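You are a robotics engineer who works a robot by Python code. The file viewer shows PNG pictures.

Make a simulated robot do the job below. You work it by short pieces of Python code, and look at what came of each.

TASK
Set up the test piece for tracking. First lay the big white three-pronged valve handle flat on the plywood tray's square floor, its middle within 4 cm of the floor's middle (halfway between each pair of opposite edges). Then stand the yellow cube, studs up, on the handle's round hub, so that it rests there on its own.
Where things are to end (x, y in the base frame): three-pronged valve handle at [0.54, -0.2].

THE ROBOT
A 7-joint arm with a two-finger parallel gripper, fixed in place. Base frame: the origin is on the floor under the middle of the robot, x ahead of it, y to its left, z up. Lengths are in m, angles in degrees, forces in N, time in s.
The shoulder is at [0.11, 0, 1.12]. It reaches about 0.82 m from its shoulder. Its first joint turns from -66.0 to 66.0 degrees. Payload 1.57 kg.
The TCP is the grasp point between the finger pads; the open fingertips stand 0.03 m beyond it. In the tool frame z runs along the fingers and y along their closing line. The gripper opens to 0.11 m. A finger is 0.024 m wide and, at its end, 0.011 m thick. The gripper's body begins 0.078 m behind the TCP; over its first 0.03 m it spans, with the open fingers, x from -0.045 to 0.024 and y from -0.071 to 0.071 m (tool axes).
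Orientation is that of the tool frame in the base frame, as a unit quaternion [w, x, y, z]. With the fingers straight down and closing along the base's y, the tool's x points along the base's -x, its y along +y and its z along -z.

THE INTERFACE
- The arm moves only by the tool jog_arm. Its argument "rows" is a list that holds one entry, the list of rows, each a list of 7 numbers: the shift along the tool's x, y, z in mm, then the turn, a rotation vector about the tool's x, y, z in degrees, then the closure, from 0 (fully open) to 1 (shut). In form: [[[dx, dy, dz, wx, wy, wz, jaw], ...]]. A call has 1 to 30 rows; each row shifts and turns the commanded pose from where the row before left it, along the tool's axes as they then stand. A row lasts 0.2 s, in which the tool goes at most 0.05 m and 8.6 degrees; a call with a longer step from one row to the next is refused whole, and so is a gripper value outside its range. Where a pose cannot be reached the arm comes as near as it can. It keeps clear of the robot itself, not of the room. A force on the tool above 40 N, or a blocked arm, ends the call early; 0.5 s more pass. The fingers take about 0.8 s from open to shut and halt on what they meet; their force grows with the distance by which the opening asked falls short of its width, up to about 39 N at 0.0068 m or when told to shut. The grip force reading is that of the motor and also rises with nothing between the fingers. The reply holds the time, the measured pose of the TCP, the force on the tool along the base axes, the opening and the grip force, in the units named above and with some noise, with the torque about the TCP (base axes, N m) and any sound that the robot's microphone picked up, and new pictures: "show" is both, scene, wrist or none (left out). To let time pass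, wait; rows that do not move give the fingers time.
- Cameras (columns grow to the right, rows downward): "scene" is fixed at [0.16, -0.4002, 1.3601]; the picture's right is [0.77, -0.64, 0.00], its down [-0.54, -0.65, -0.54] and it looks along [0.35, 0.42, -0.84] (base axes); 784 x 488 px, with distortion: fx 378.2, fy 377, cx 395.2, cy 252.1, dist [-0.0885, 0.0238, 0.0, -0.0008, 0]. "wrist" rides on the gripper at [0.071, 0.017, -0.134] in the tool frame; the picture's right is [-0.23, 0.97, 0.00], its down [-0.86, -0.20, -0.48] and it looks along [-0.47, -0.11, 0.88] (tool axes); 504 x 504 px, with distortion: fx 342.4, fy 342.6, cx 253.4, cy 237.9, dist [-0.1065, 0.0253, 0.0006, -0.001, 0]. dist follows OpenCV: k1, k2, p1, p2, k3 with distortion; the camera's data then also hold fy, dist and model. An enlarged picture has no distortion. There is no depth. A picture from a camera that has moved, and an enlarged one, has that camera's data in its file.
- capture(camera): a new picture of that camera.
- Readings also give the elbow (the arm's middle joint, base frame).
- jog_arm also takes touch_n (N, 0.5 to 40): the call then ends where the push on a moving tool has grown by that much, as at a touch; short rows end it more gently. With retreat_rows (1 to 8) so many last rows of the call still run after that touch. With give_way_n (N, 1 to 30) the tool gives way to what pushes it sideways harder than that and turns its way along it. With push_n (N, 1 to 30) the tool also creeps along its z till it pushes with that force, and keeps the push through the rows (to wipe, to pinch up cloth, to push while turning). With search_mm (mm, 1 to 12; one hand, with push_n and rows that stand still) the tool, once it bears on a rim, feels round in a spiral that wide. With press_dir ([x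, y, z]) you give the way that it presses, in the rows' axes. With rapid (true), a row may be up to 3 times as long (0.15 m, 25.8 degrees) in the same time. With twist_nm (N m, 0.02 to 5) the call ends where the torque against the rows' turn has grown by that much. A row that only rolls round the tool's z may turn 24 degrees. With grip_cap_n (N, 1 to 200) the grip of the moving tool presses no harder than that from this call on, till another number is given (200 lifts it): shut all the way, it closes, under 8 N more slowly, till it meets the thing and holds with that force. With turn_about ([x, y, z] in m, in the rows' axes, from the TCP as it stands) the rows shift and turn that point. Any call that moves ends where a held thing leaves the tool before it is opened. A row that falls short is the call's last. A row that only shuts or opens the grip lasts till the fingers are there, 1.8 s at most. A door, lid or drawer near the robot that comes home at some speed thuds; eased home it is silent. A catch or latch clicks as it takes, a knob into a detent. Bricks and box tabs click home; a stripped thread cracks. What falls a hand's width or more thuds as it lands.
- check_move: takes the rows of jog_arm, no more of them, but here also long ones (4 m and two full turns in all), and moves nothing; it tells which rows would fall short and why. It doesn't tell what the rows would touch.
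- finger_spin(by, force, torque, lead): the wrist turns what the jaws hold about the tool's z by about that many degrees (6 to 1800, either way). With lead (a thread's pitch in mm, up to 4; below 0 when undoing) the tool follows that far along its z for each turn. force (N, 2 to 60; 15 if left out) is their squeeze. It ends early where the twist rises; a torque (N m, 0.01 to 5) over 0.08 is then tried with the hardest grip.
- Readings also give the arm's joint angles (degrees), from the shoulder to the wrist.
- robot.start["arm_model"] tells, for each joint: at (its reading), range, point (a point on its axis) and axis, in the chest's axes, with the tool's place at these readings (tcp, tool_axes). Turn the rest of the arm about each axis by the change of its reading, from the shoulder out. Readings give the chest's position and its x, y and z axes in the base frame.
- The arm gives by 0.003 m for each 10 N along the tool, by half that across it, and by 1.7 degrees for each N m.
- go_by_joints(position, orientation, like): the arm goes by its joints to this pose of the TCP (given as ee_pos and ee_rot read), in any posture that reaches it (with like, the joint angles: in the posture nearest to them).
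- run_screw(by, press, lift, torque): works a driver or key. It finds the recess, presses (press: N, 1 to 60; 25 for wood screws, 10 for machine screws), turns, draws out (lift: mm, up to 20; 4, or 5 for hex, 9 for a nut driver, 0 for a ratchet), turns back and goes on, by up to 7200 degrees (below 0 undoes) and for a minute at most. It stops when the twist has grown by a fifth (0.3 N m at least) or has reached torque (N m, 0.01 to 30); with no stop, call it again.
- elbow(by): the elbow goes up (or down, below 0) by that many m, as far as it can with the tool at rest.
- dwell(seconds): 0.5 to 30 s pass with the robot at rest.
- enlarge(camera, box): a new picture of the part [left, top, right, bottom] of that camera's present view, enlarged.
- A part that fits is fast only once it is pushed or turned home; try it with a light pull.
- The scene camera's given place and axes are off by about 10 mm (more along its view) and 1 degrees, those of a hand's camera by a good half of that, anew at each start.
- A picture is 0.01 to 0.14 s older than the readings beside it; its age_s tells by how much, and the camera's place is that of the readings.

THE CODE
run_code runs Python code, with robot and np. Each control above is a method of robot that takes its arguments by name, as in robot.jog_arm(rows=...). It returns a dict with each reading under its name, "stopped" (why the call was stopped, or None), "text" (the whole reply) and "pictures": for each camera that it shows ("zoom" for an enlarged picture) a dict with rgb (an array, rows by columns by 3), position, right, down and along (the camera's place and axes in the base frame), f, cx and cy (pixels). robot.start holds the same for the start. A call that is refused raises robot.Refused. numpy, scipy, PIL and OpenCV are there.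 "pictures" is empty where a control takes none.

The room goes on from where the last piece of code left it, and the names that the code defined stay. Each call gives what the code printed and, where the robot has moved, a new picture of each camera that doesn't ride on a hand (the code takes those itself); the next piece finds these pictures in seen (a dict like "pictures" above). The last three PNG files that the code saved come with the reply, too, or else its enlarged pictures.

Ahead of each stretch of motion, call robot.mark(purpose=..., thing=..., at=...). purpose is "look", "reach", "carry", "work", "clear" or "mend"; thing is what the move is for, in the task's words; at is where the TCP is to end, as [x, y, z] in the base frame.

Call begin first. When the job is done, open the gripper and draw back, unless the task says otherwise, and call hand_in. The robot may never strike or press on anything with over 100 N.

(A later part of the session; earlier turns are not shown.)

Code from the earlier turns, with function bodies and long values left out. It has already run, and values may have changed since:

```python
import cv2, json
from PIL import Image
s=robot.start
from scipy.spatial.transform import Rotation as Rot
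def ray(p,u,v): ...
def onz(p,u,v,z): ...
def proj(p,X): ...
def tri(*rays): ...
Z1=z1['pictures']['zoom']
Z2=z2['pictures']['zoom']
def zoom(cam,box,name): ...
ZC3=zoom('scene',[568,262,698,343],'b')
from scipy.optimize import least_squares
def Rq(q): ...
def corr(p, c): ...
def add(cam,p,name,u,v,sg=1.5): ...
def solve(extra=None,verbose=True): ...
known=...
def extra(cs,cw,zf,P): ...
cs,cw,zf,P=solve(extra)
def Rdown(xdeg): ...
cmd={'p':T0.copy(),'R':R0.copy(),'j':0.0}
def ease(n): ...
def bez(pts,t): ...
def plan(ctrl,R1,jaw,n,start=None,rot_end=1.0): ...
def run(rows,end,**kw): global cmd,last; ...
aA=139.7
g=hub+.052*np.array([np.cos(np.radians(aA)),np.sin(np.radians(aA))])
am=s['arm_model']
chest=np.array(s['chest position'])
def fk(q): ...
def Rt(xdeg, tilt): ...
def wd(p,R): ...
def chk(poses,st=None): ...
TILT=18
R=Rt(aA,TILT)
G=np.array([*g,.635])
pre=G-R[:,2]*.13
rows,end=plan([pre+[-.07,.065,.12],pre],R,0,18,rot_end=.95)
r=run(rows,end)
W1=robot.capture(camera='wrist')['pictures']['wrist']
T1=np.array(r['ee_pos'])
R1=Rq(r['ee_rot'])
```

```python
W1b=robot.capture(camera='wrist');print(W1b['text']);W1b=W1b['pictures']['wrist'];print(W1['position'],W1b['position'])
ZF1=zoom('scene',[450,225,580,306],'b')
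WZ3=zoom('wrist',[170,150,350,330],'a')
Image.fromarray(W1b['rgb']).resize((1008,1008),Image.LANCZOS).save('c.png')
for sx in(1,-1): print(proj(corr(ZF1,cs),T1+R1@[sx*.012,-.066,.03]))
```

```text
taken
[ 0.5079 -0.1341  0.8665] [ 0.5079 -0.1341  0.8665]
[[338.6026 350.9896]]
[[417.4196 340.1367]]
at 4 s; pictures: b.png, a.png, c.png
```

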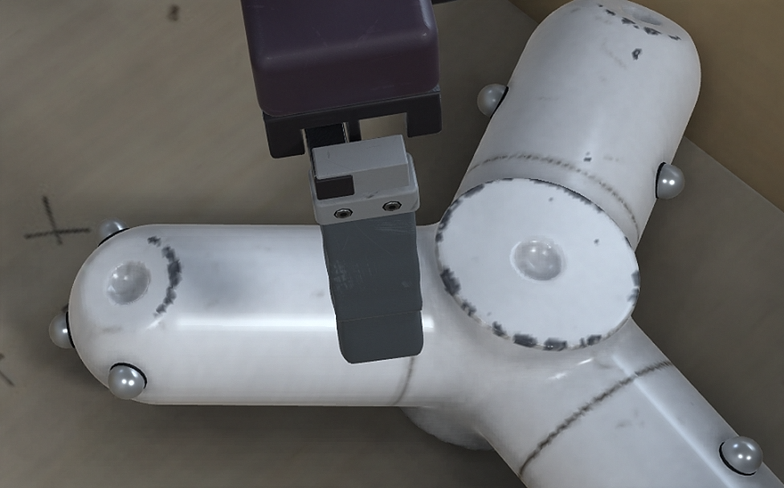

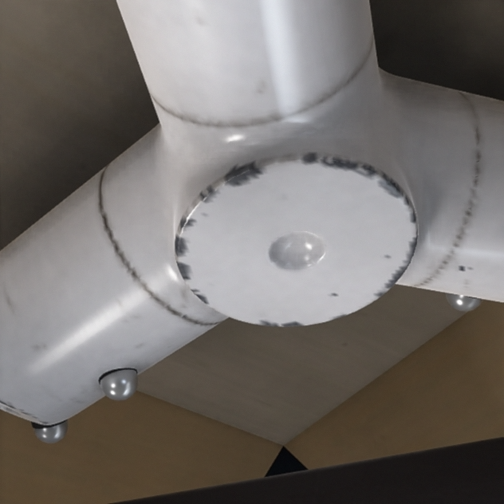

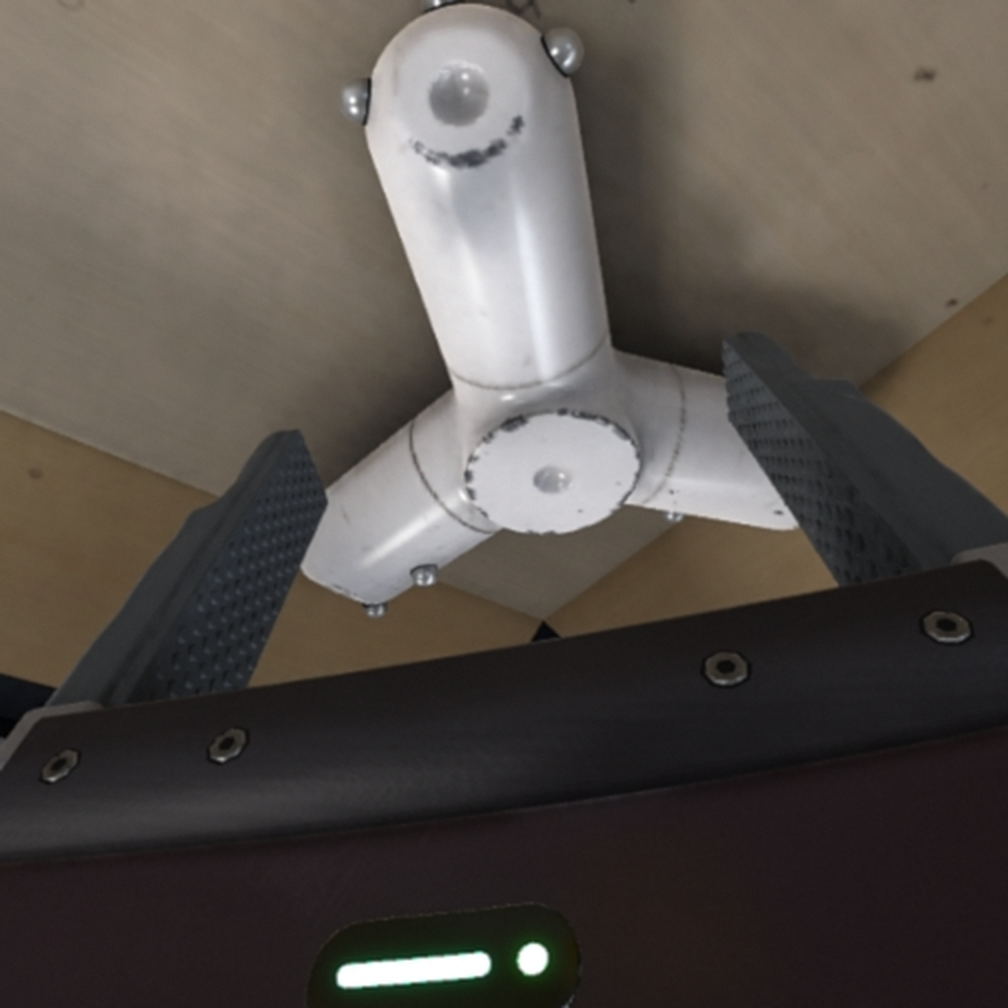

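```python
h=lambda u:u/2-.25
add('w',WZ3,'c3',284,445)
add('w',WZ3,'hub',297,250);add('s',ZF1,'hub',538,260,2)
add('w',WZ3,'hs1',334,294);add('s',ZF1,'hs1',596,241,2)
add('w',WZ3,'hs2',387,256);add('s',ZF1,'hs2',552,200,2)
add('w',WZ3,'mB1',118,385);add('s',ZF1,'mB1',743,455,2)
add('w',WZ3,'mB2',50,429);add('s',ZC3,'mB2',144,337,3)
add('w',W1,'mA1',h(359),h(100),1);add('s',ZF1,'mA1',126,382,2)
add('w',W1,'mA2',h(563),h(49),1);add('s',ZF1,'mA2',115,235,4)
add('w',W1,'dA',h(459),h(94),1);add('s',ZF1,'dA',128,282,2)
add('w',W1,'fd4',h(924),h(74),.8);add('s',Z1,'fd4',232,82)
add('w',W1,'fd5',h(952),h(302),.8);add('s',Z1,'fd5',357,51)
known+=[('s',ZF1,T1+R1@[.012,-.066,.03],345,363,5),('s',ZF1,T1+R1@[-.012,-.066,.03],423,354,5)]
cs,cw,zf,P=solve(extra)
mid=np.mean([P['c%d'%i] for i in(1,2,3,4)],0);print(mid)
d=P['dA']-P['hub'];print(d,np.degrees(np.arctan2(d[1],d[0])))
w1=corr(W1,cw);zf1=corr(ZF1,cs)
rs=[ray(w1,h(u),h(v)) for u,v in[(384,186),(440,338),(585,160),(606,310)]]+[ray(zf1,u,v) for u,v in[(180,224),(310,225),(180,404),(380,406)]]
def rr(x):
    a=np.radians(x[0]);ax=np.array([np.cos(a),np.sin(a),0]);n=np.array([-ax[1],ax[0],0]);c=np.r_[P['hub'][:2],x[1]]+n*x[3]
    return [abs((o-c)@np.cross(d,ax))/np.linalg.norm(np.cross(d,ax))-x[2] for o,d in rs]
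so=least_squares(rr,[140,.635,.033,0],x_scale=[1,.001,.001,.001]);print(so.x,so.fun)
e=np.array([onz(zf1,u,v,P['hub'][2]) for u,v in[(437,245),(517,178),(640,281),(557,351)]]);print(np.linalg.norm(e-P['hub'],axis=1))
```

```text
cost 10.684437798211276 cs [-0.0042 -0.0015  0.0177  0.0088 -0.0051 -0.0063] cw [-0.0019 -0.0025  0.0023 -0.0022 -0.0021 -0.0045] zf 0.5962256093878137 0.0023998490790468315
c1 [0.2853 0.0502 0.5961] [0.001  0.0012 0.0024]
c2 [0.8017 0.0504 0.596 ] [0.0027 0.0017 0.0025]
c3 [ 0.8022 -0.4522  0.5965] [0.0024 0.0016 0.0024]
c4 [ 0.2855 -0.4524  0.5962] [0.0011 0.0012 0.0025]
dA [ 0.5414 -0.1825  0.6599] [0.001  0.0007 0.0021]
fX1 [ 0.5732 -0.125   0.5961] [0.0019 0.0015 0.0025]
fd1 [ 0.3038 -0.0036  0.5962] [0.0012 0.0013 0.0025]
fd2 [ 0.3208 -0.1792  0.5963] [0.0013 0.0015 0.0025]
fd3 [ 0.345  -0.1722  0.5963] [0.0014 0.0015 0.0025]
fd4 [ 0.6868 -0.0833  0.5963] [0.0021 0.0013 0.0025]
fd5 [ 0.7949 -0.1282  0.5963] [0.003  0.0014 0.0025]
hs1 [ 0.6706 -0.2814  0.6785] [0.0014 0.001  0.0016]
hs2 [ 0.6729 -0.2605  0.6779] [0.0014 0.001  0.0016]
hub [ 0.6491 -0.2732  0.678 ] [0.0013 0.001  0.0016]
mA1 [ 0.521  -0.2057  0.6417] [0.0009 0.0007 0.002 ]
mA2 [ 0.5623 -0.1586  0.6399] [0.0014 0.0008 0.0038]
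mB1 [ 0.6463 -0.3644  0.6712] [0.0012 0.0012 0.0016]
mB2 [ 0.648  -0.4158  0.6601] [0.0014 0.0015 0.0018]
sc1 [0.1707 0.0342 0.6643] [0.0011 0.0012 0.0027]
sc2 [0.3014 0.1644 0.6624] [0.0015 0.0016 0.0036]
sc3 [0.5405 0.1586 0.6617] [0.0028 0.0022 0.0038]
st1 [ 0.3527 -0.0102  0.663 ] [0.001  0.001  0.0022]
st2 [ 0.3939 -0.0182  0.6635] [0.0011 0.0011 0.0022]
[]
[ 0.5437 -0.201   0.5962]
[-0.1077  0.0907 -0.0181] 139.9122733615812
[139.9653   0.6365   0.0329  -0.0004] [ 0.0002 -0.0004  0.0001 -0.0004  0.0001  0.0002  0.0001  0.0001]
[0.0349 0.0343 0.0349 0.0363]
at 4 s; pictures: none, as the robot has not moved
```

```python
hub=P['hub'][:2].copy();aA=140.0;uA=np.array([np.cos(np.radians(aA)),np.sin(np.radians(aA))])
print('crotch u',[(onz(w1,h(u),h(v),.6365)[:2]-hub)@uA for u,v in[(454,388),(614,351)]])
U=.047
G=np.r_[hub+U*uA,.637];R=Rt(aA,TILT)
robot.mark(purpose='reach',thing='three-pronged valve handle',at=[float(v) for v in G])
rows,end=plan([G],R,.15,9)
r=run(rows,end)
F0=np.array(r['wrist_force']);M0=np.array(r['ft_torque'])
if not r['stopped'] and np.linalg.norm(np.array(r['ee_pos'])-G)<.006 and np.linalg.norm(F0)<4:
    r=run([[0,0,0,0,0,0,1]],dict(cmd,j=1))
W2=robot.capture(camera='wrist')['pictures']['wrist']
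Image.fromarray(W2['rgb']).resize((1008,1008),Image.LANCZOS).save('a.png')
ZG=zoom('scene',[440,200,620,360],'b')
```

```text
crotch u [np.float64(0.022553360263562253), np.float64(0.023906657277411737)]
clock: 6.1
ee_pos: [0.6135, -0.2431, 0.6401]
ee_rot: [0.146, 0.337, 0.929, -0.052]
wrist_force: [0.1, -0.1, -0.1]
ft_torque: [-0.01, 0.0, 0.0]
finger_gap: 0.095
grip_force: 0.1
joint angles: [38.2, 102.2, 33.0, 39.4, 116.5, -32.3, -137.1]
elbow: [0.3721, -0.1907, 1.0285]
joints allow a turn about the tool's z of: [320.0, -30.0]
chest position: [0.11, 0.001, 1.1196]
chest axes: [[1.0, 0.0, 0.0], [0.0, 1.0, 0.0], [0.0, 0.0, 1.0]]
stopped None aim [ 0.6131 -0.243   0.637 ]
clock: 7.3
ee_pos: [0.6137, -0.2431, 0.6401]
ee_rot: [0.147, 0.337, 0.929, -0.053]
wrist_force: [0.0, 0.2, 0.2]
mean force: [-0.12, 0.18, 0.12]
ft_torque: [-0.03, -0.01, 0.02]
finger_gap: 0.0654
grip_force: 39.0
joint angles: [38.2, 102.1, 32.9, 39.5, 116.4, -32.2, -136.9]
elbow: [0.3721, -0.1907, 1.0285]
joints allow a turn about the tool's z of: [320.0, -30.0]
chest position: [0.11, 0.001, 1.1196]
chest axes: [[1.0, 0.0, 0.0], [0.0, 1.0, 0.0], [0.0, 0.0, 1.0]]
stopped None aim [ 0.6131 -0.243   0.637 ]
at 7 s; pictures: scene, a.png, b.png
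```

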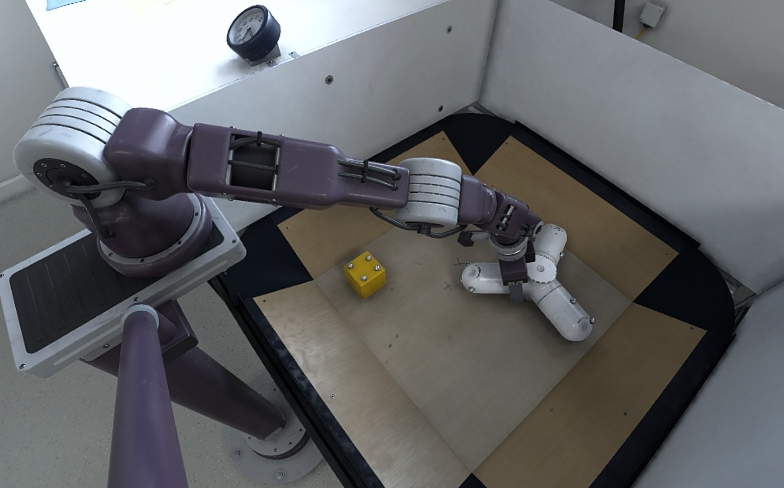

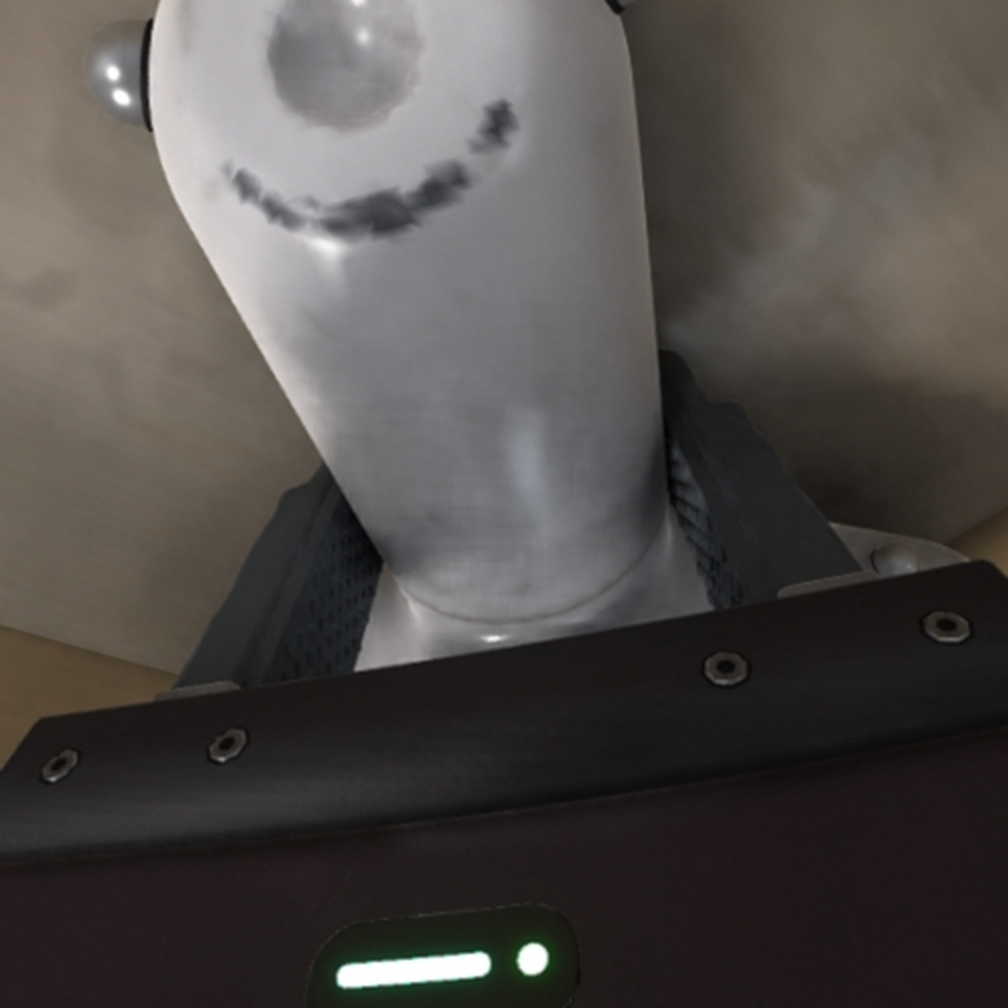

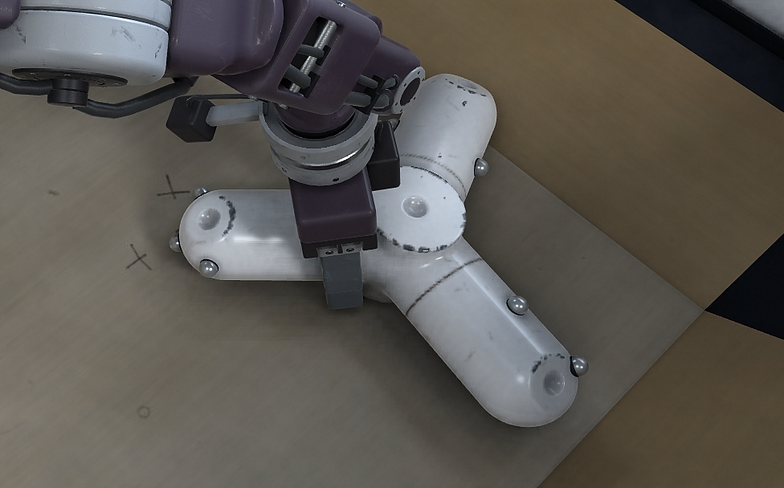

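```python
Gm=np.array(last['ee_pos']);Gc=cmd['p'].copy()
target=np.array([.542,-.2005]);D=np.r_[target-hub,0];up=np.array([0,0,1.])
robot.mark(purpose='carry',thing='three-pronged valve handle',at=[float(v) for v in Gm+D])
rows,end=plan([Gc+.025*up,Gc+.035*up+.12*D],cmd['R'],1,6)
r=run(rows,end)
W3=robot.capture(camera='wrist')['pictures']['wrist']
Image.fromarray(np.hstack([W2['rgb'],W3['rgb']])).save('a.png')
ZG2=zoom('scene',[440,190,620,350],'b')
```

```text
clock: 8.8
ee_pos: [0.5995, -0.2339, 0.6739]
ee_rot: [0.146, 0.337, 0.929, -0.053]
wrist_force: [-0.1, -0.5, -3.3]
ft_torque: [0.1, 0.17, -0.01]
finger_gap: 0.0654
grip_force: 39.2
joint angles: [39.2, 93.2, 29.5, 54.0, 112.0, -30.0, -125.9]
elbow: [0.378, -0.202, 1.0784]
joints allow a turn about the tool's z of: [320.0, -50.0]
chest position: [0.1101, 0.001, 1.1196]
chest axes: [[1.0, 0.0, -0.0001], [0.0, 1.0, 0.0], [0.0001, 0.0, 1.0]]
stopped None aim [ 0.6002 -0.2343  0.672 ]
at 9 s; pictures: scene, a.png, b.png
```

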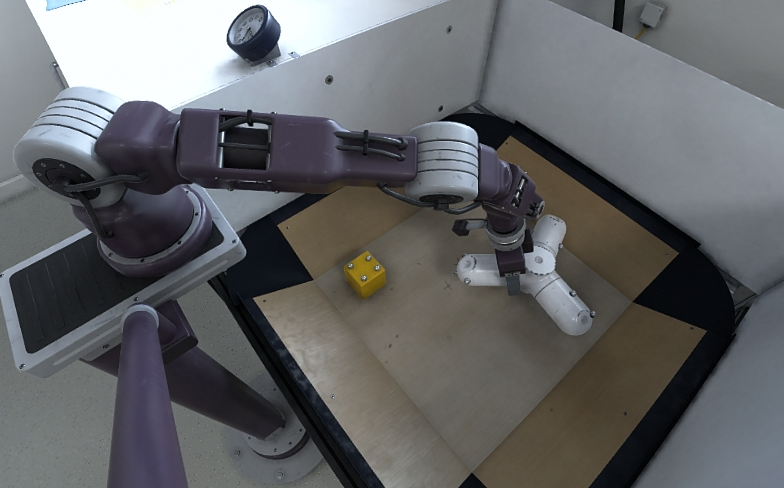

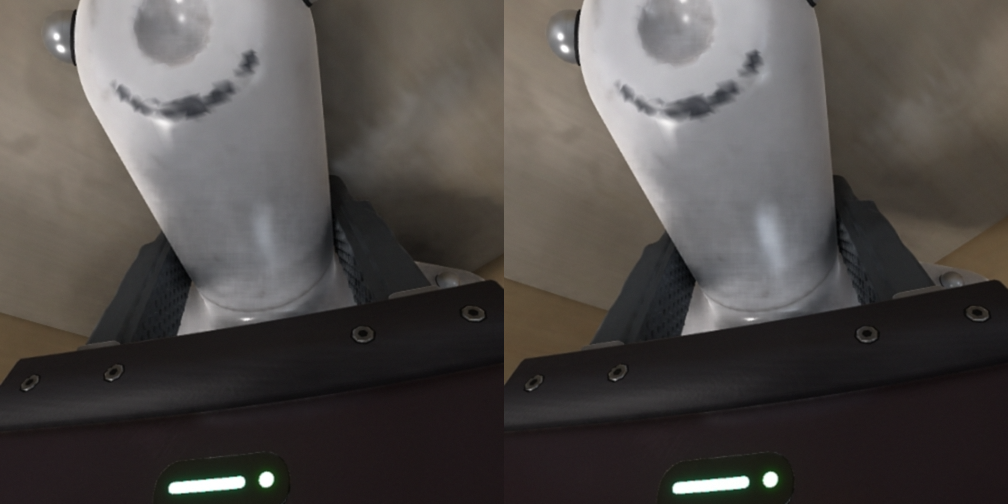

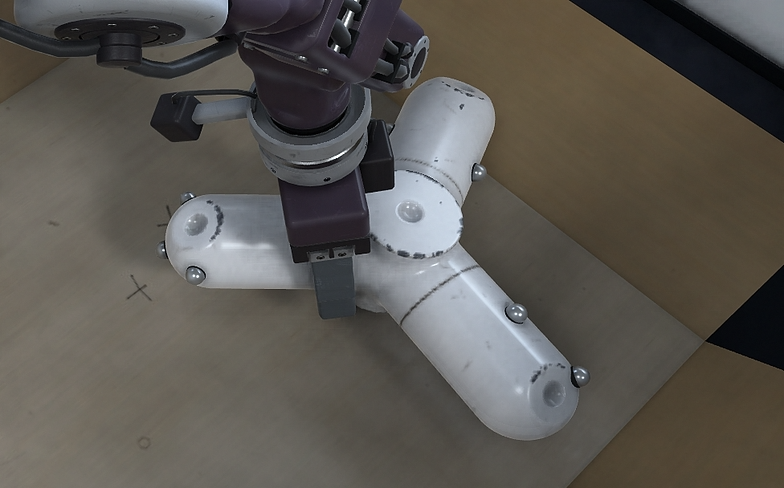

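```python
rows,end=plan([Gc+D+.04*up,Gc+D+.008*up],cmd['R'],1,9)
r=run(rows,end)
if not r['stopped']:
    dz=r['ee_pos'][2]-Gm[2]+.002
    step=cmd['R'].T@(-up*dz/6)*1000
    r=run([[*map(float,step),0,0,0,1]]*6,dict(cmd,p=cmd['p']-up*dz),touch_n=3.0)
W4=robot.capture(camera='wrist')['pictures']['wrist']
Image.fromarray(np.hstack([W2['rgb'],W4['rgb']])).save('a.png')
ZG3=zoom('scene',[340,220,580,400],'b')
```

```text
clock: 10.9
ee_pos: [0.5054, -0.1716, 0.6456]
ee_rot: [0.147, 0.337, 0.929, -0.053]
wrist_force: [-1.2, -0.3, -4.7]
ft_torque: [0.13, 0.12, -0.01]
finger_gap: 0.0654
grip_force: 39.0
joint angles: [26.8, 86.6, 13.7, 85.0, 61.2, -19.9, -50.7]
elbow: [0.4125, -0.1445, 1.1128]
joints allow a turn about the tool's z of: [270.0, -290.0]
chest position: [0.11, 0.001, 1.1196]
chest axes: [[1.0, 0.0, 0.0], [0.0, 1.0, 0.0], [0.0, 0.0, 1.0]]
stopped None aim [ 0.506  -0.1703  0.645 ]
clock: 13.0
ee_pos: [0.5064, -0.1704, 0.6405]
ee_rot: [0.147, 0.336, 0.929, -0.054]
wrist_force: [0.4, -0.6, -3.6]
ft_torque: [0.16, 0.08, 0.03]
finger_gap: 0.0654
grip_force: 39.1
joint angles: [26.5, 87.8, 13.5, 83.8, 61.1, -19.6, -50.6]
elbow: [0.4133, -0.1453, 1.1056]
joints allow a turn about the tool's z of: [270.0, -290.0]
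chest position: [0.1101, 0.001, 1.1196]
chest axes: [[1.0, 0.0, -0.0001], [0.0, 1.0, 0.0], [0.0001, 0.0, 1.0]]
stopped None aim [ 0.506  -0.1703  0.6375]
at 13 s; pictures: scene, a.png, b.png
```

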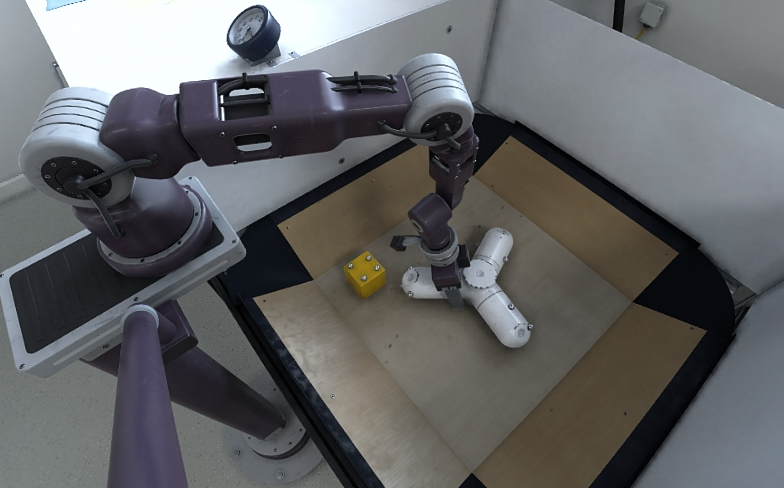

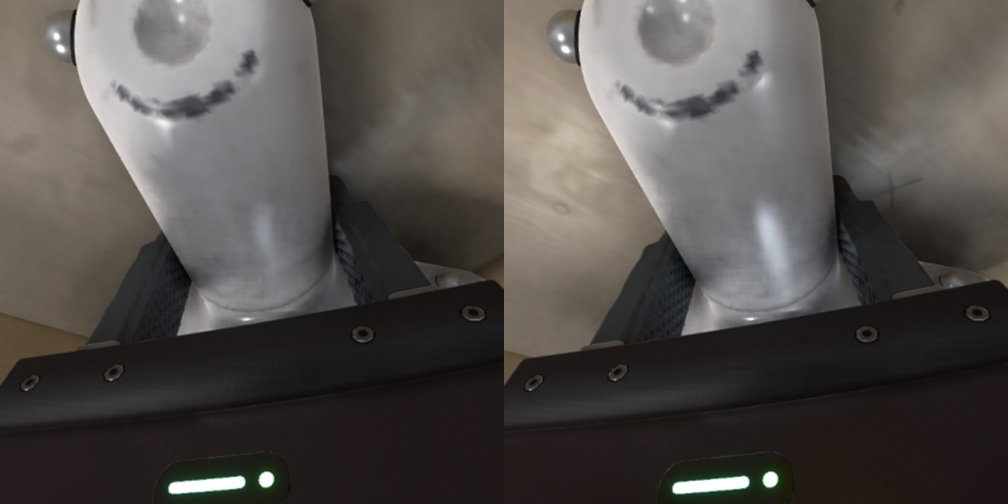

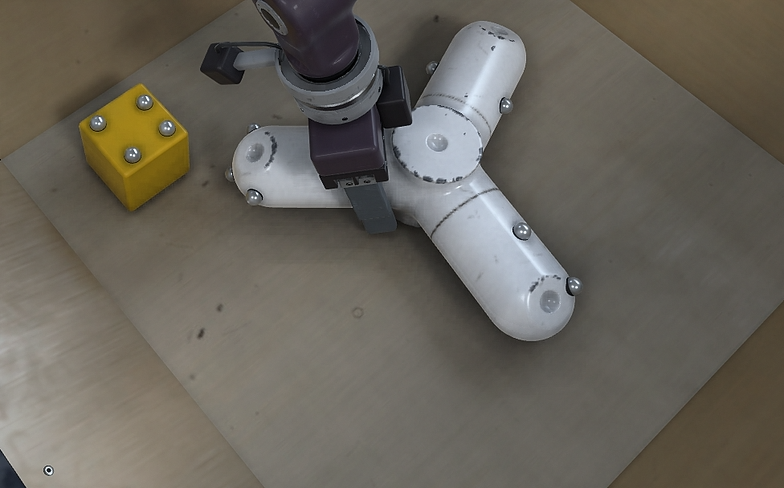

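```python
dz=.0036
step=cmd['R'].T@(-up*dz/3)*1000
r=run([[*map(float,step),0,0,0,1]]*3,dict(cmd,p=cmd['p']-up*dz),touch_n=3.0)
print(onz(corr(ZG3,cs),437,142,.678))
# cube geometry
z2c=corr(Z2,cs)
for zt in(.656,.659,.662):
    C=np.array([onz(z2c,u,v,zt) for u,v in[(277,196),(405,112),(503,213),(374,308)]]);print(zt,C,C.mean(0),[np.linalg.norm(C[i]-C[i-1]) for i in range(4)])
print('cube base',[onz(z2c,u,v,zf) for u,v in[(293,280),(383,379),(505,293)]])
```

```text
clock: 14.2
ee_pos: [0.5058, -0.1699, 0.6391]
ee_rot: [0.147, 0.336, 0.929, -0.053]
wrist_force: [-0.1, 0.6, -2.7]
ft_torque: [0.16, 0.11, 0.02]
finger_gap: 0.0654
grip_force: 39.1
joint angles: [26.6, 88.0, 13.5, 83.7, 60.8, -19.7, -50.4]
elbow: [0.4148, -0.1455, 1.1084]
joints allow a turn about the tool's z of: [270.0, -290.0]
chest position: [0.11, 0.001, 1.1196]
chest axes: [[1.0, 0.0, 0.0], [0.0, 1.0, 0.0], [0.0, 0.0, 1.0]]
stopped in row 3: the force on the tool changed by as much as was asked; the commanded pose now lies on the row's line, as far along as the tool got
stopped stopped in row 3: the force on the tool changed by as much as was asked; the commanded pose now lies on the row's line, as far along as the tool got aim [ 0.506  -0.1703  0.6339]
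[ 0.5423 -0.2002  0.678 ]
0.656 [[ 0.3425  0.0031  0.656 ]
 [ 0.4057  0.0027  0.656 ]
 [ 0.4067 -0.0599  0.656 ]
 [ 0.3423 -0.0615  0.656 ]] [ 0.3743 -0.0289  0.656 ] [np.float64(0.06459675679580103), np.float64(0.06322233890780006), np.float64(0.0626127607222019), np.float64(0.0644551724863493)]
0.659 [[ 0.3417  0.0014  0.659 ]
 [ 0.4047  0.001   0.659 ]
 [ 0.4057 -0.0613  0.659 ]
 [ 0.3415 -0.0629  0.659 ]] [ 0.3734 -0.0304  0.659 ] [np.float64(0.06431590426322965), np.float64(0.06294746204279791), np.float64(0.062340534169471044), np.float64(0.06417493553130628)]
0.662 [[ 0.3409 -0.0003  0.662 ]
 [ 0.4036 -0.0007  0.662 ]
 [ 0.4046 -0.0627  0.662 ]
 [ 0.3408 -0.0643  0.662 ]] [ 0.3725 -0.032   0.662 ] [np.float64(0.0640350517306583), np.float64(0.06267258517779563), np.float64(0.0620683076167402), np.float64(0.0638946985762631)]
cube base [array([ 0.3394, -0.0009,  0.5962]), array([ 0.3412, -0.0616,  0.5962]), array([ 0.4043, -0.0622,  0.5962])]
at 14 s; pictures: scene
```

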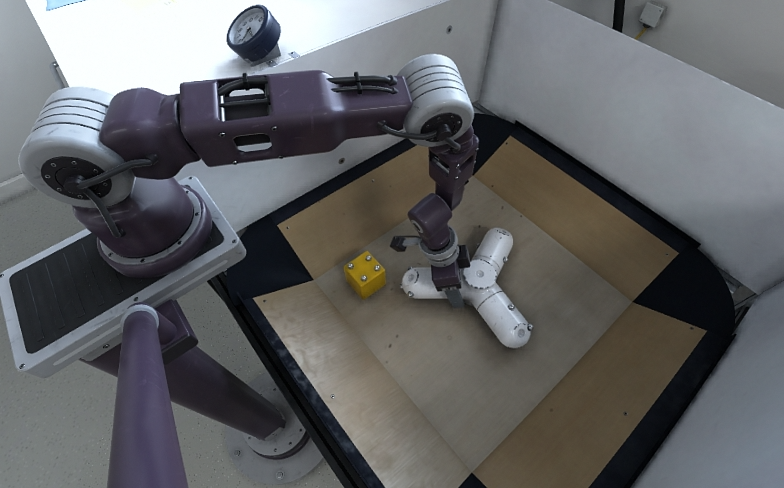

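```python
back=cmd['p']-cmd['R'][:,2]*.085
robot.mark(purpose='clear',thing='three-pronged valve handle',at=[float(v) for v in back])
J=.13
st=dict(cmd,j=J)
rows,end=plan([back],cmd['R'],J,5,start=st)
r=run([[0,0,0,0,0,0,J]]+rows,end)
cube=np.array([.373,-.031,.636])
if not r['stopped']:
    robot.mark(purpose='reach',thing='yellow cube',at=[float(v) for v in cube])
    rows,end=plan([[.42,-.075,.775],cube+.105*up],Rdown(180),J,11)
    r=run(rows,end)
T5=np.array(r['ee_pos']);R5=Rq(r['ee_rot'])
W5=robot.capture(camera='wrist')['pictures']['wrist']
Image.fromarray(W5['rgb']).resize((1008,1008),Image.LANCZOS).save('a.png')
ZG4=zoom('scene',[385,220,565,356],'b')
```

```text
clock: 16.2
ee_pos: [0.487, -0.1529, 0.7204]
ee_rot: [0.147, 0.336, 0.929, -0.053]
wrist_force: [0.4, -0.1, -0.2]
ft_torque: [0.03, -0.04, 0.03]
finger_gap: 0.0951
grip_force: 0.1
joint angles: [28.7, 74.6, 18.5, 101.9, 58.2, -26.1, -45.6]
elbow: [0.4027, -0.1525, 1.1863]
joints allow a turn about the tool's z of: [260.0, -300.0]
chest position: [0.11, 0.001, 1.1196]
chest axes: [[1.0, 0.0, 0.0], [0.0, 1.0, 0.0], [0.0, 0.0, 1.0]]
stopped None aim [ 0.4856 -0.1531  0.72  ]
clock: 18.9
ee_pos: [0.3756, -0.0316, 0.7402]
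ee_rot: [0.001, 0.001, 1.0, -0.003]
wrist_force: [-0.1, 0.7, 0.1]
ft_torque: [-0.02, -0.01, 0.0]
finger_gap: 0.0951
grip_force: 0.1
joint angles: [14.0, 69.6, 15.9, 122.4, 54.0, -19.0, -60.8]
elbow: [0.4225, -0.071, 1.2138]
joints allow a turn about the tool's z of: [290.0, -260.0]
chest position: [0.11, 0.001, 1.1196]
chest axes: [[1.0, 0.0, 0.0], [0.0, 1.0, 0.0], [0.0, 0.0, 1.0]]
stopped None aim [ 0.373 -0.031  0.741]
at 19 s; pictures: scene, a.png, b.png
```

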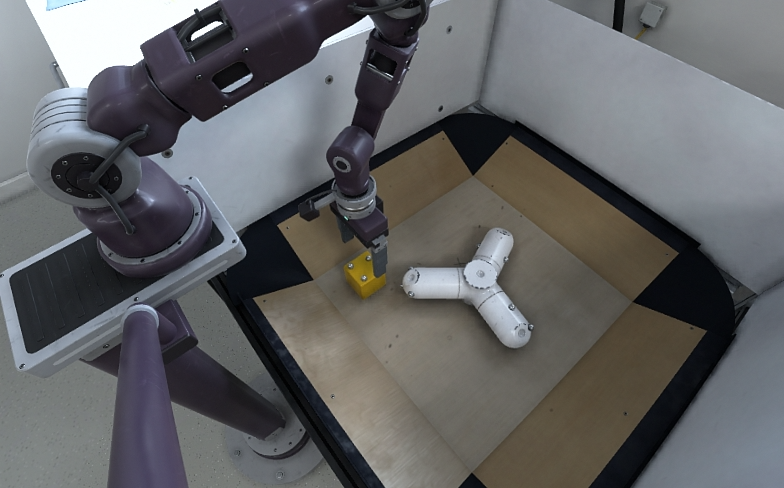

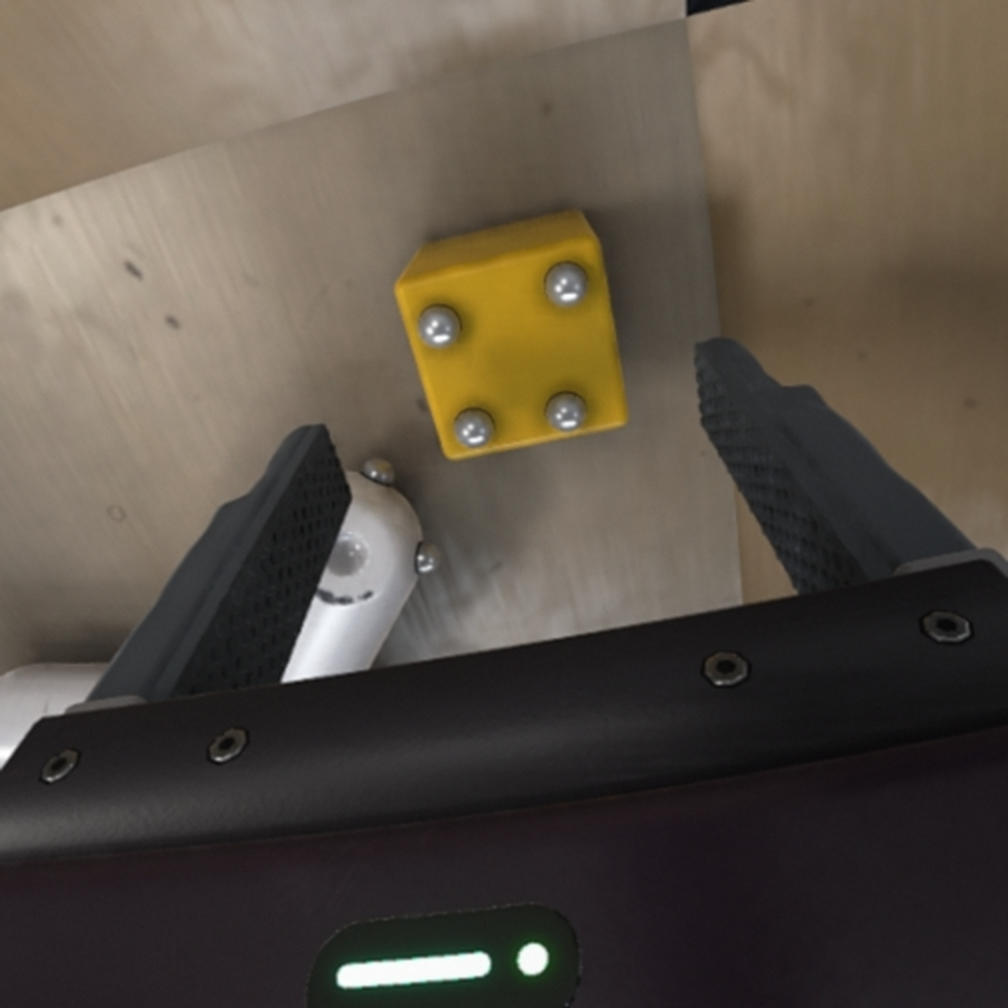

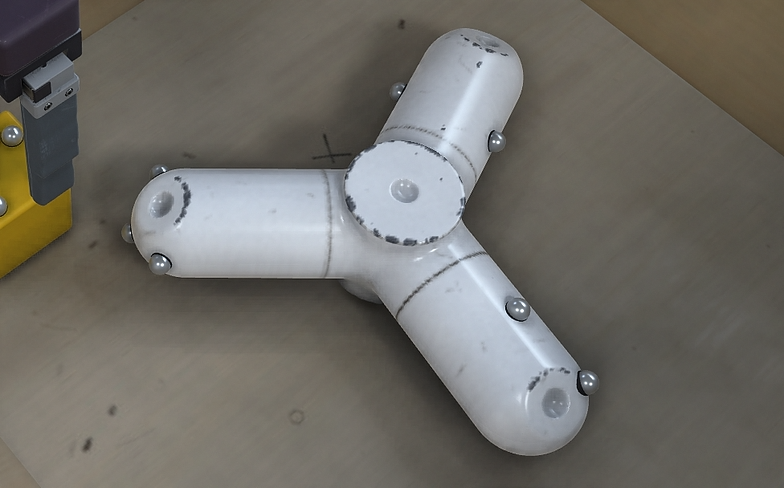

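```python
add('w',W5,'c1',h(686),h(16),1);add('w',W5,'fd1',h(546),h(107),1);add('w',W5,'fd2',h(133),h(268),1);add('w',W5,'fd3',h(172),h(322),1)
add('s',ZG4,'fd2',87,444);add('s',ZG4,'fd3',112,411)
add('w',W5,'fo',h(116),h(513),1);add('s',ZG4,'fo',296,417)
add('w',W5,'st1',h(566),h(284),1);add('w',W5,'st2',h(566),h(412),1)
add('w',W5,'st3',h(439),h(327),1);add('s',Z2,'st3',387,260,2)
add('w',W5,'st4',h(474),h(428),1);add('s',Z2,'st4',458,205,2)
cs,cw,zf,P=solve(extra)
mid=np.mean([P['c%d'%i] for i in(1,2,3,4)],0);print('mid',mid)
w5=corr(W5,cw)
C=np.array([onz(w5,h(u),h(v),zf+.062) for u,v in[(600,236),(628,425),(447,462),(394,284)]]);print(C,C.mean(0))
print([np.degrees(np.arctan2(*(C[i]-C[i-1])[1::-1])) for i in range(4)])
hub2=onz(corr(ZG4,cs),404,190,P['hub'][2]);print('hub',hub2)
```

```text
cost 11.729115490093125 cs [-0.0044 -0.0017  0.018   0.0086 -0.0047 -0.0064] cw [-0.0019 -0.0026  0.0021 -0.0025 -0.0016 -0.0052] zf 0.5958171517851025 0.001711744376867501
c1 [0.2854 0.0503 0.5958] [0.0008 0.0008 0.0018]
c2 [0.8021 0.0506 0.5956] [0.0024 0.0014 0.0019]
c3 [ 0.8026 -0.4522  0.5962] [0.0018 0.0016 0.0018]
c4 [ 0.2856 -0.4524  0.5958] [0.001  0.0011 0.0019]
dA [ 0.5413 -0.1825  0.66  ] [0.001  0.0007 0.002 ]
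fX1 [ 0.5735 -0.1249  0.5957] [0.0016 0.0013 0.0019]
fd1 [ 0.304  -0.0035  0.5958] [0.0008 0.0008 0.0018]
fd2 [ 0.3213 -0.179   0.5959] [0.0008 0.0008 0.0018]
fd3 [ 0.3459 -0.1726  0.5958] [0.0008 0.0007 0.0018]
fd4 [ 0.687  -0.083   0.5959] [0.0018 0.0009 0.0019]
fd5 [ 0.7953 -0.128   0.5959] [0.0024 0.0011 0.0018]
fo [ 0.4273 -0.2444  0.5957] [0.001  0.0009 0.0018]
hs1 [ 0.6707 -0.2813  0.6785] [0.0013 0.001  0.0015]
hs2 [ 0.673  -0.2604  0.6779] [0.0014 0.0009 0.0016]
hub [ 0.6492 -0.2731  0.6779] [0.0012 0.0009 0.0015]
mA1 [ 0.521  -0.2056  0.6418] [0.0009 0.0007 0.0019]
mA2 [ 0.5622 -0.1586  0.64  ] [0.0014 0.0008 0.0037]
mB1 [ 0.6463 -0.3643  0.6713] [0.0011 0.0011 0.0015]
mB2 [ 0.6481 -0.4157  0.6602] [0.0013 0.0015 0.0017]
sc1 [0.1708 0.0342 0.6643] [0.001  0.0011 0.0026]
sc2 [0.3015 0.1645 0.6621] [0.0015 0.0014 0.0033]
sc3 [0.5409 0.1589 0.6613] [0.0026 0.0018 0.0035]
st1 [ 0.3529 -0.0103  0.6629] [0.0008 0.0006 0.0018]
st2 [ 0.3941 -0.0182  0.6635] [0.0009 0.0007 0.0019]
st3 [ 0.3571 -0.0514  0.6632] [0.0008 0.0007 0.002 ]
st4 [ 0.393  -0.0493  0.6633] [0.001  0.0007 0.0021]
[]
mid [ 0.5439 -0.2009  0.5958]
[[ 0.3421  0.0025  0.6578]
 [ 0.406   0.0014  0.6578]
 [ 0.4061 -0.0627  0.6578]
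 [ 0.3422 -0.0623  0.6578]] [ 0.3741 -0.0303  0.6578]
[np.float64(90.025854259996), np.float64(-1.0203129294279076), np.float64(-89.87780350570858), np.float64(179.59732408863684)]
hub [ 0.5425 -0.201   0.6779]
at 19 s; pictures: none, as the robot has not moved
```

```python
cube=np.array([.3735,-.0303,.635])
robot.mark(purpose='reach',thing='yellow cube',at=[float(v) for v in cube])
rows,end=plan([cube],Rdown(180),J,7)
r=run(rows,end)
if not r['stopped'] and np.linalg.norm(np.array(r['ee_pos'])-cube)<.006 and np.linalg.norm(r['wrist_force'])<4:
    r=run([[0,0,0,0,0,0,1]],dict(cmd,j=1))
T6=np.array(r['ee_pos']);R6=Rq(r['ee_rot'])
W6=robot.capture(camera='wrist')['pictures']['wrist']
Image.fromarray(W6['rgb']).resize((1008,1008),Image.LANCZOS).save('a.png')
ZG5=zoom('scene',[310,220,440,320],'b')
```

```text
clock: 20.2
ee_pos: [0.3758, -0.0324, 0.7012]
ee_rot: [0.001, 0.002, 1.0, -0.003]
wrist_force: [0.2, 0.0, -0.6]
ft_torque: [0.03, 0.0, -0.02]
finger_gap: 0.0951
grip_force: 0.0
joint angles: [15.7, 76.9, 17.3, 117.8, 51.4, -22.3, -60.7]
elbow: [0.4344, -0.0795, 1.1713]
joints allow a turn about the tool's z of: [290.0, -260.0]
chest position: [0.11, 0.001, 1.1196]
chest axes: [[1.0, 0.0, 0.0], [0.0, 1.0, 0.0], [0.0, 0.0, 1.0]]
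stops so far: 1, the hardest at 53 N
stopped in row 5: the force on the tool passed its limit at 53 N (the readings are from after the stop); the commanded pose is now the measured one
stopped stopped in row 5: the force on the tool passed its limit at 53 N (the readings are from after the stop); the commanded pose is now the measured one aim [ 0.3735 -0.0303  0.635 ]
at 20 s; hardest force stop 53 N; pictures: scene, a.png, b.png
```

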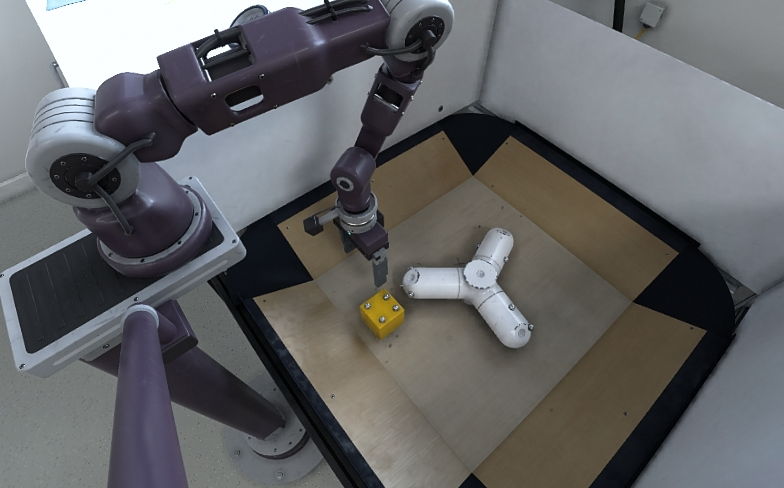

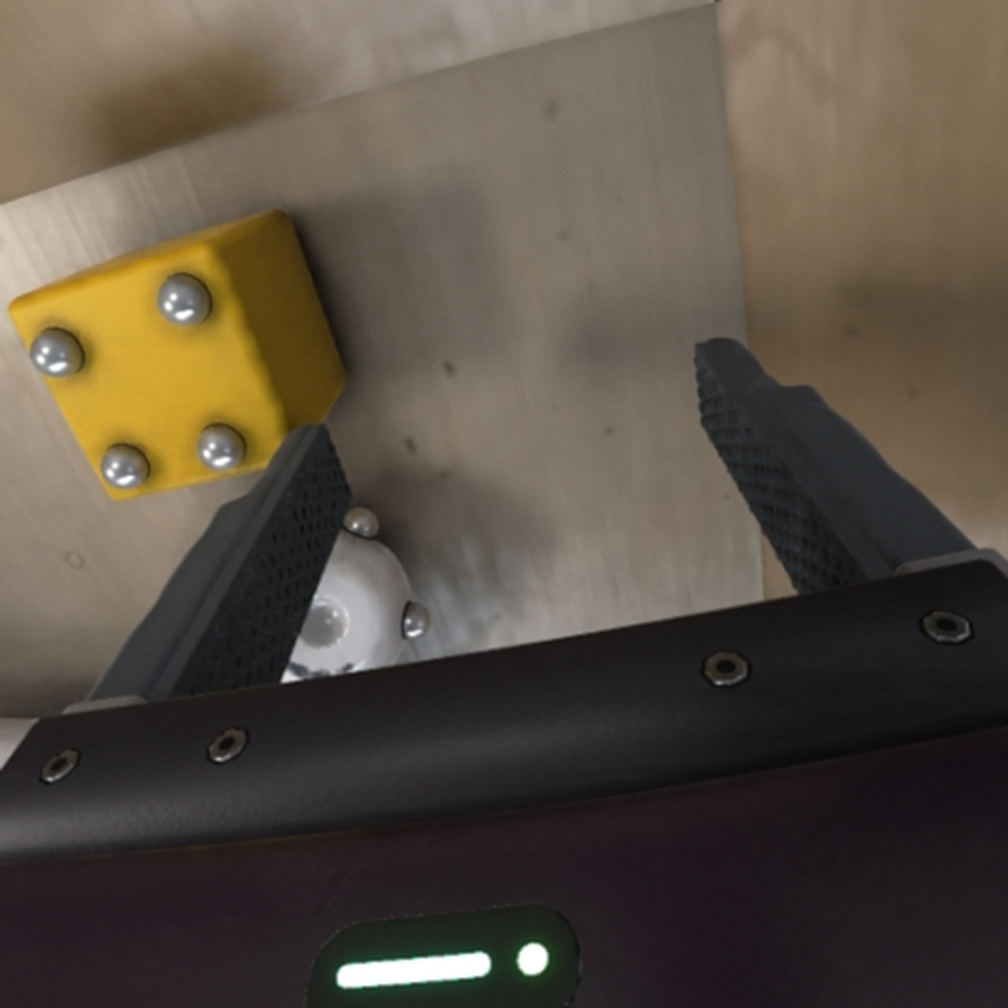

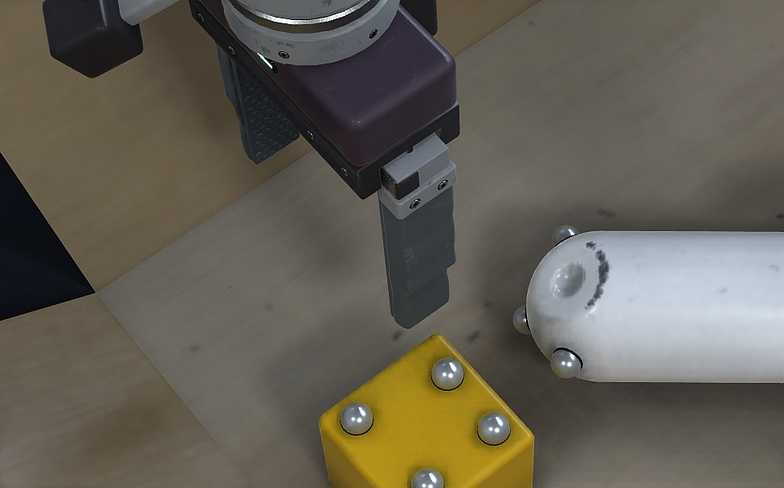

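```python
print(np.array(rows))
W7=robot.capture(camera='wrist')['pictures']['wrist']
ZG6=zoom('scene',[335,270,430,355],'b')
ZG7=zoom('scene',[385,220,565,356],'c')
WZ7=zoom('wrist',[0,85,190,275],'a')
w6=corr(W6,cw)
S=np.array([onz(w6,h(u),h(v),.6632) for u,v in[(184,299),(221,446),(57,352),(125,466)]]);print(S)
S_old=np.array([P['st%d'%i] for i in(1,2,3,4)])
def rigid2(A,B):
    a=A[:,:2]-A[:,:2].mean(0);b=B[:,:2]-B[:,:2].mean(0)
    th=np.arctan2((a[:,0]*b[:,1]-a[:,1]*b[:,0]).sum(),(a*b).sum());M=np.array([[np.cos(th),-np.sin(th)],[np.sin(th),np.cos(th)]])
    return np.degrees(th),(lambda p:M@(np.array(p)-A[:,:2].mean(0))+B[:,:2].mean(0)),np.abs(a@M.T-b).max()
th,f,e=rigid2(S_old,S);print(th,f([.374,-.0303]),e)
print([tri(ray(w6,h(u),h(v)),ray(corr(ZG5,cs),a,b)) for (u,v),(a,b) in zip([(184,299),(221,446),(125,466)],[(357,418),(448,373),(494,428)])])
```

```text
[[-0.0248  0.0347  5.2487  0.     -0.     -0.      0.13  ]
 [-0.0694  0.0971 14.7064  0.     -0.     -0.      0.13  ]
 [-0.1002  0.1403 21.2513  0.     -0.     -0.      0.13  ]
 [-0.1113  0.1558 23.5872  0.     -0.     -0.      0.13  ]
 [-0.1002  0.1403 21.2513  0.     -0.     -0.      0.13  ]
 [-0.0694  0.0971 14.7064  0.     -0.     -0.      0.13  ]
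 [-0.0248  0.0347  5.2487  0.     -0.     -0.      0.13  ]]
[[ 0.3239 -0.1066  0.6632]
 [ 0.3648 -0.1143  0.6632]
 [ 0.3281 -0.1475  0.6632]
 [ 0.3642 -0.1453  0.6632]]
0.26705310952126465 [ 0.345  -0.1265] 0.00021249539787183969
[(array([ 0.3243, -0.1066,  0.6633]), [np.float64(0.0003839330785187529), np.float64(0.0003839330785187864)]), (array([ 0.3655, -0.1144,  0.6633]), [np.float64(0.0006130554756573892), np.float64(0.0006130554756572824)]), (array([ 0.3647, -0.1455,  0.6631]), [np.float64(0.00039845019238448986), np.float64(0.00039845019238463373)])]
at 20 s; pictures: b.png, c.png, a.png
```

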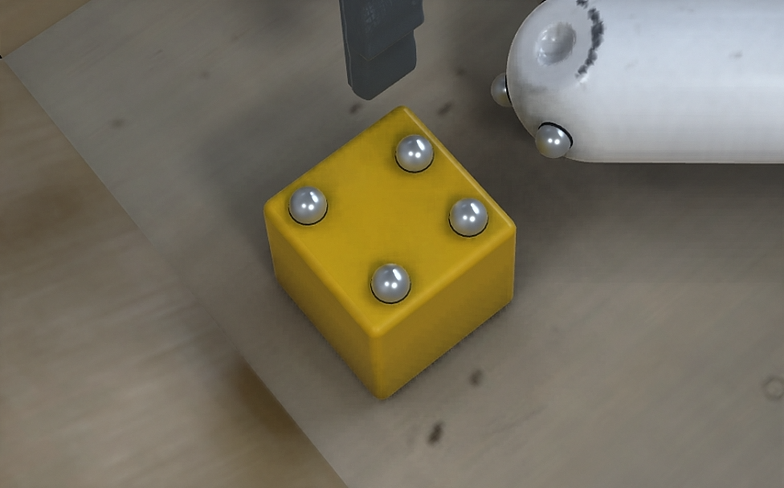

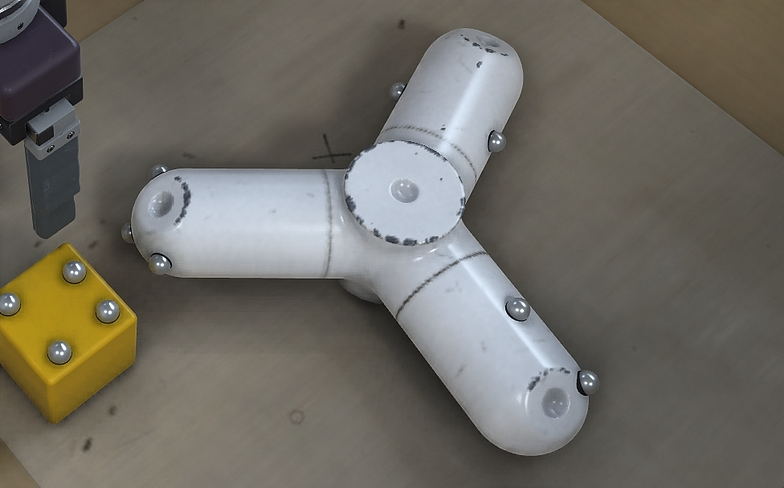

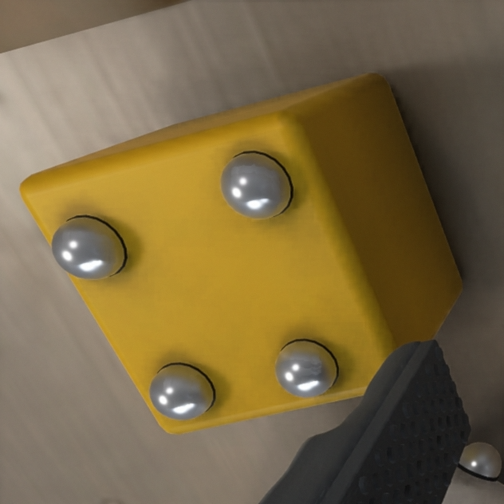

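```python
cube=np.array([.345,-.1268,.635])
robot.mark(purpose='mend',thing='yellow cube',at=[float(v) for v in cube])
rows,end=plan([cmd['p']+.04*up,cube+.115*up,cube+.085*up],Rdown(180),J,9)
print(chk([(cmd['p']+.03*up,Rdown(180)),(cube+.1*up,Rdown(180)),(cube,Rdown(180)),(cube+.13*up,Rdown(180)),([.5425,-.201,.765],Rdown(180)),([.5425,-.201,.71],Rdown(180))]))
r=run(rows,end)
W8=robot.capture(camera='wrist')['pictures']['wrist']
im=cv2.resize(W8['rgb'],(1008,1008),interpolation=cv2.INTER_CUBIC)
for u,v in proj(corr(W8,cw),S): cv2.circle(im,(int(round(2*u+.5)),int(round(2*v+.5))),4,(255,0,0),-1)
Image.fromarray(im).save('a.png')
```

```text
every row is in reach
clock: 22.3
ee_pos: [0.3443, -0.1239, 0.7201]
ee_rot: [0.001, 0.002, 1.0, -0.003]
wrist_force: [0.1, 0.6, -0.1]
ft_torque: [0.01, 0.0, 0.01]
finger_gap: 0.0951
grip_force: 0.1
joint angles: [30.8, 72.6, 12.1, 122.6, 38.8, -19.0, -64.2]
elbow: [0.3939, -0.1638, 1.1946]
joints allow a turn about the tool's z of: [290.0, -240.0]
chest position: [0.11, 0.001, 1.1196]
chest axes: [[1.0, 0.0, 0.0], [0.0, 1.0, 0.0], [0.0, 0.0, 1.0]]
stops so far: 1, the hardest at 53 N
stopped None aim [ 0.345  -0.1268  0.72  ]
at 22 s; pictures: scene, a.png
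```

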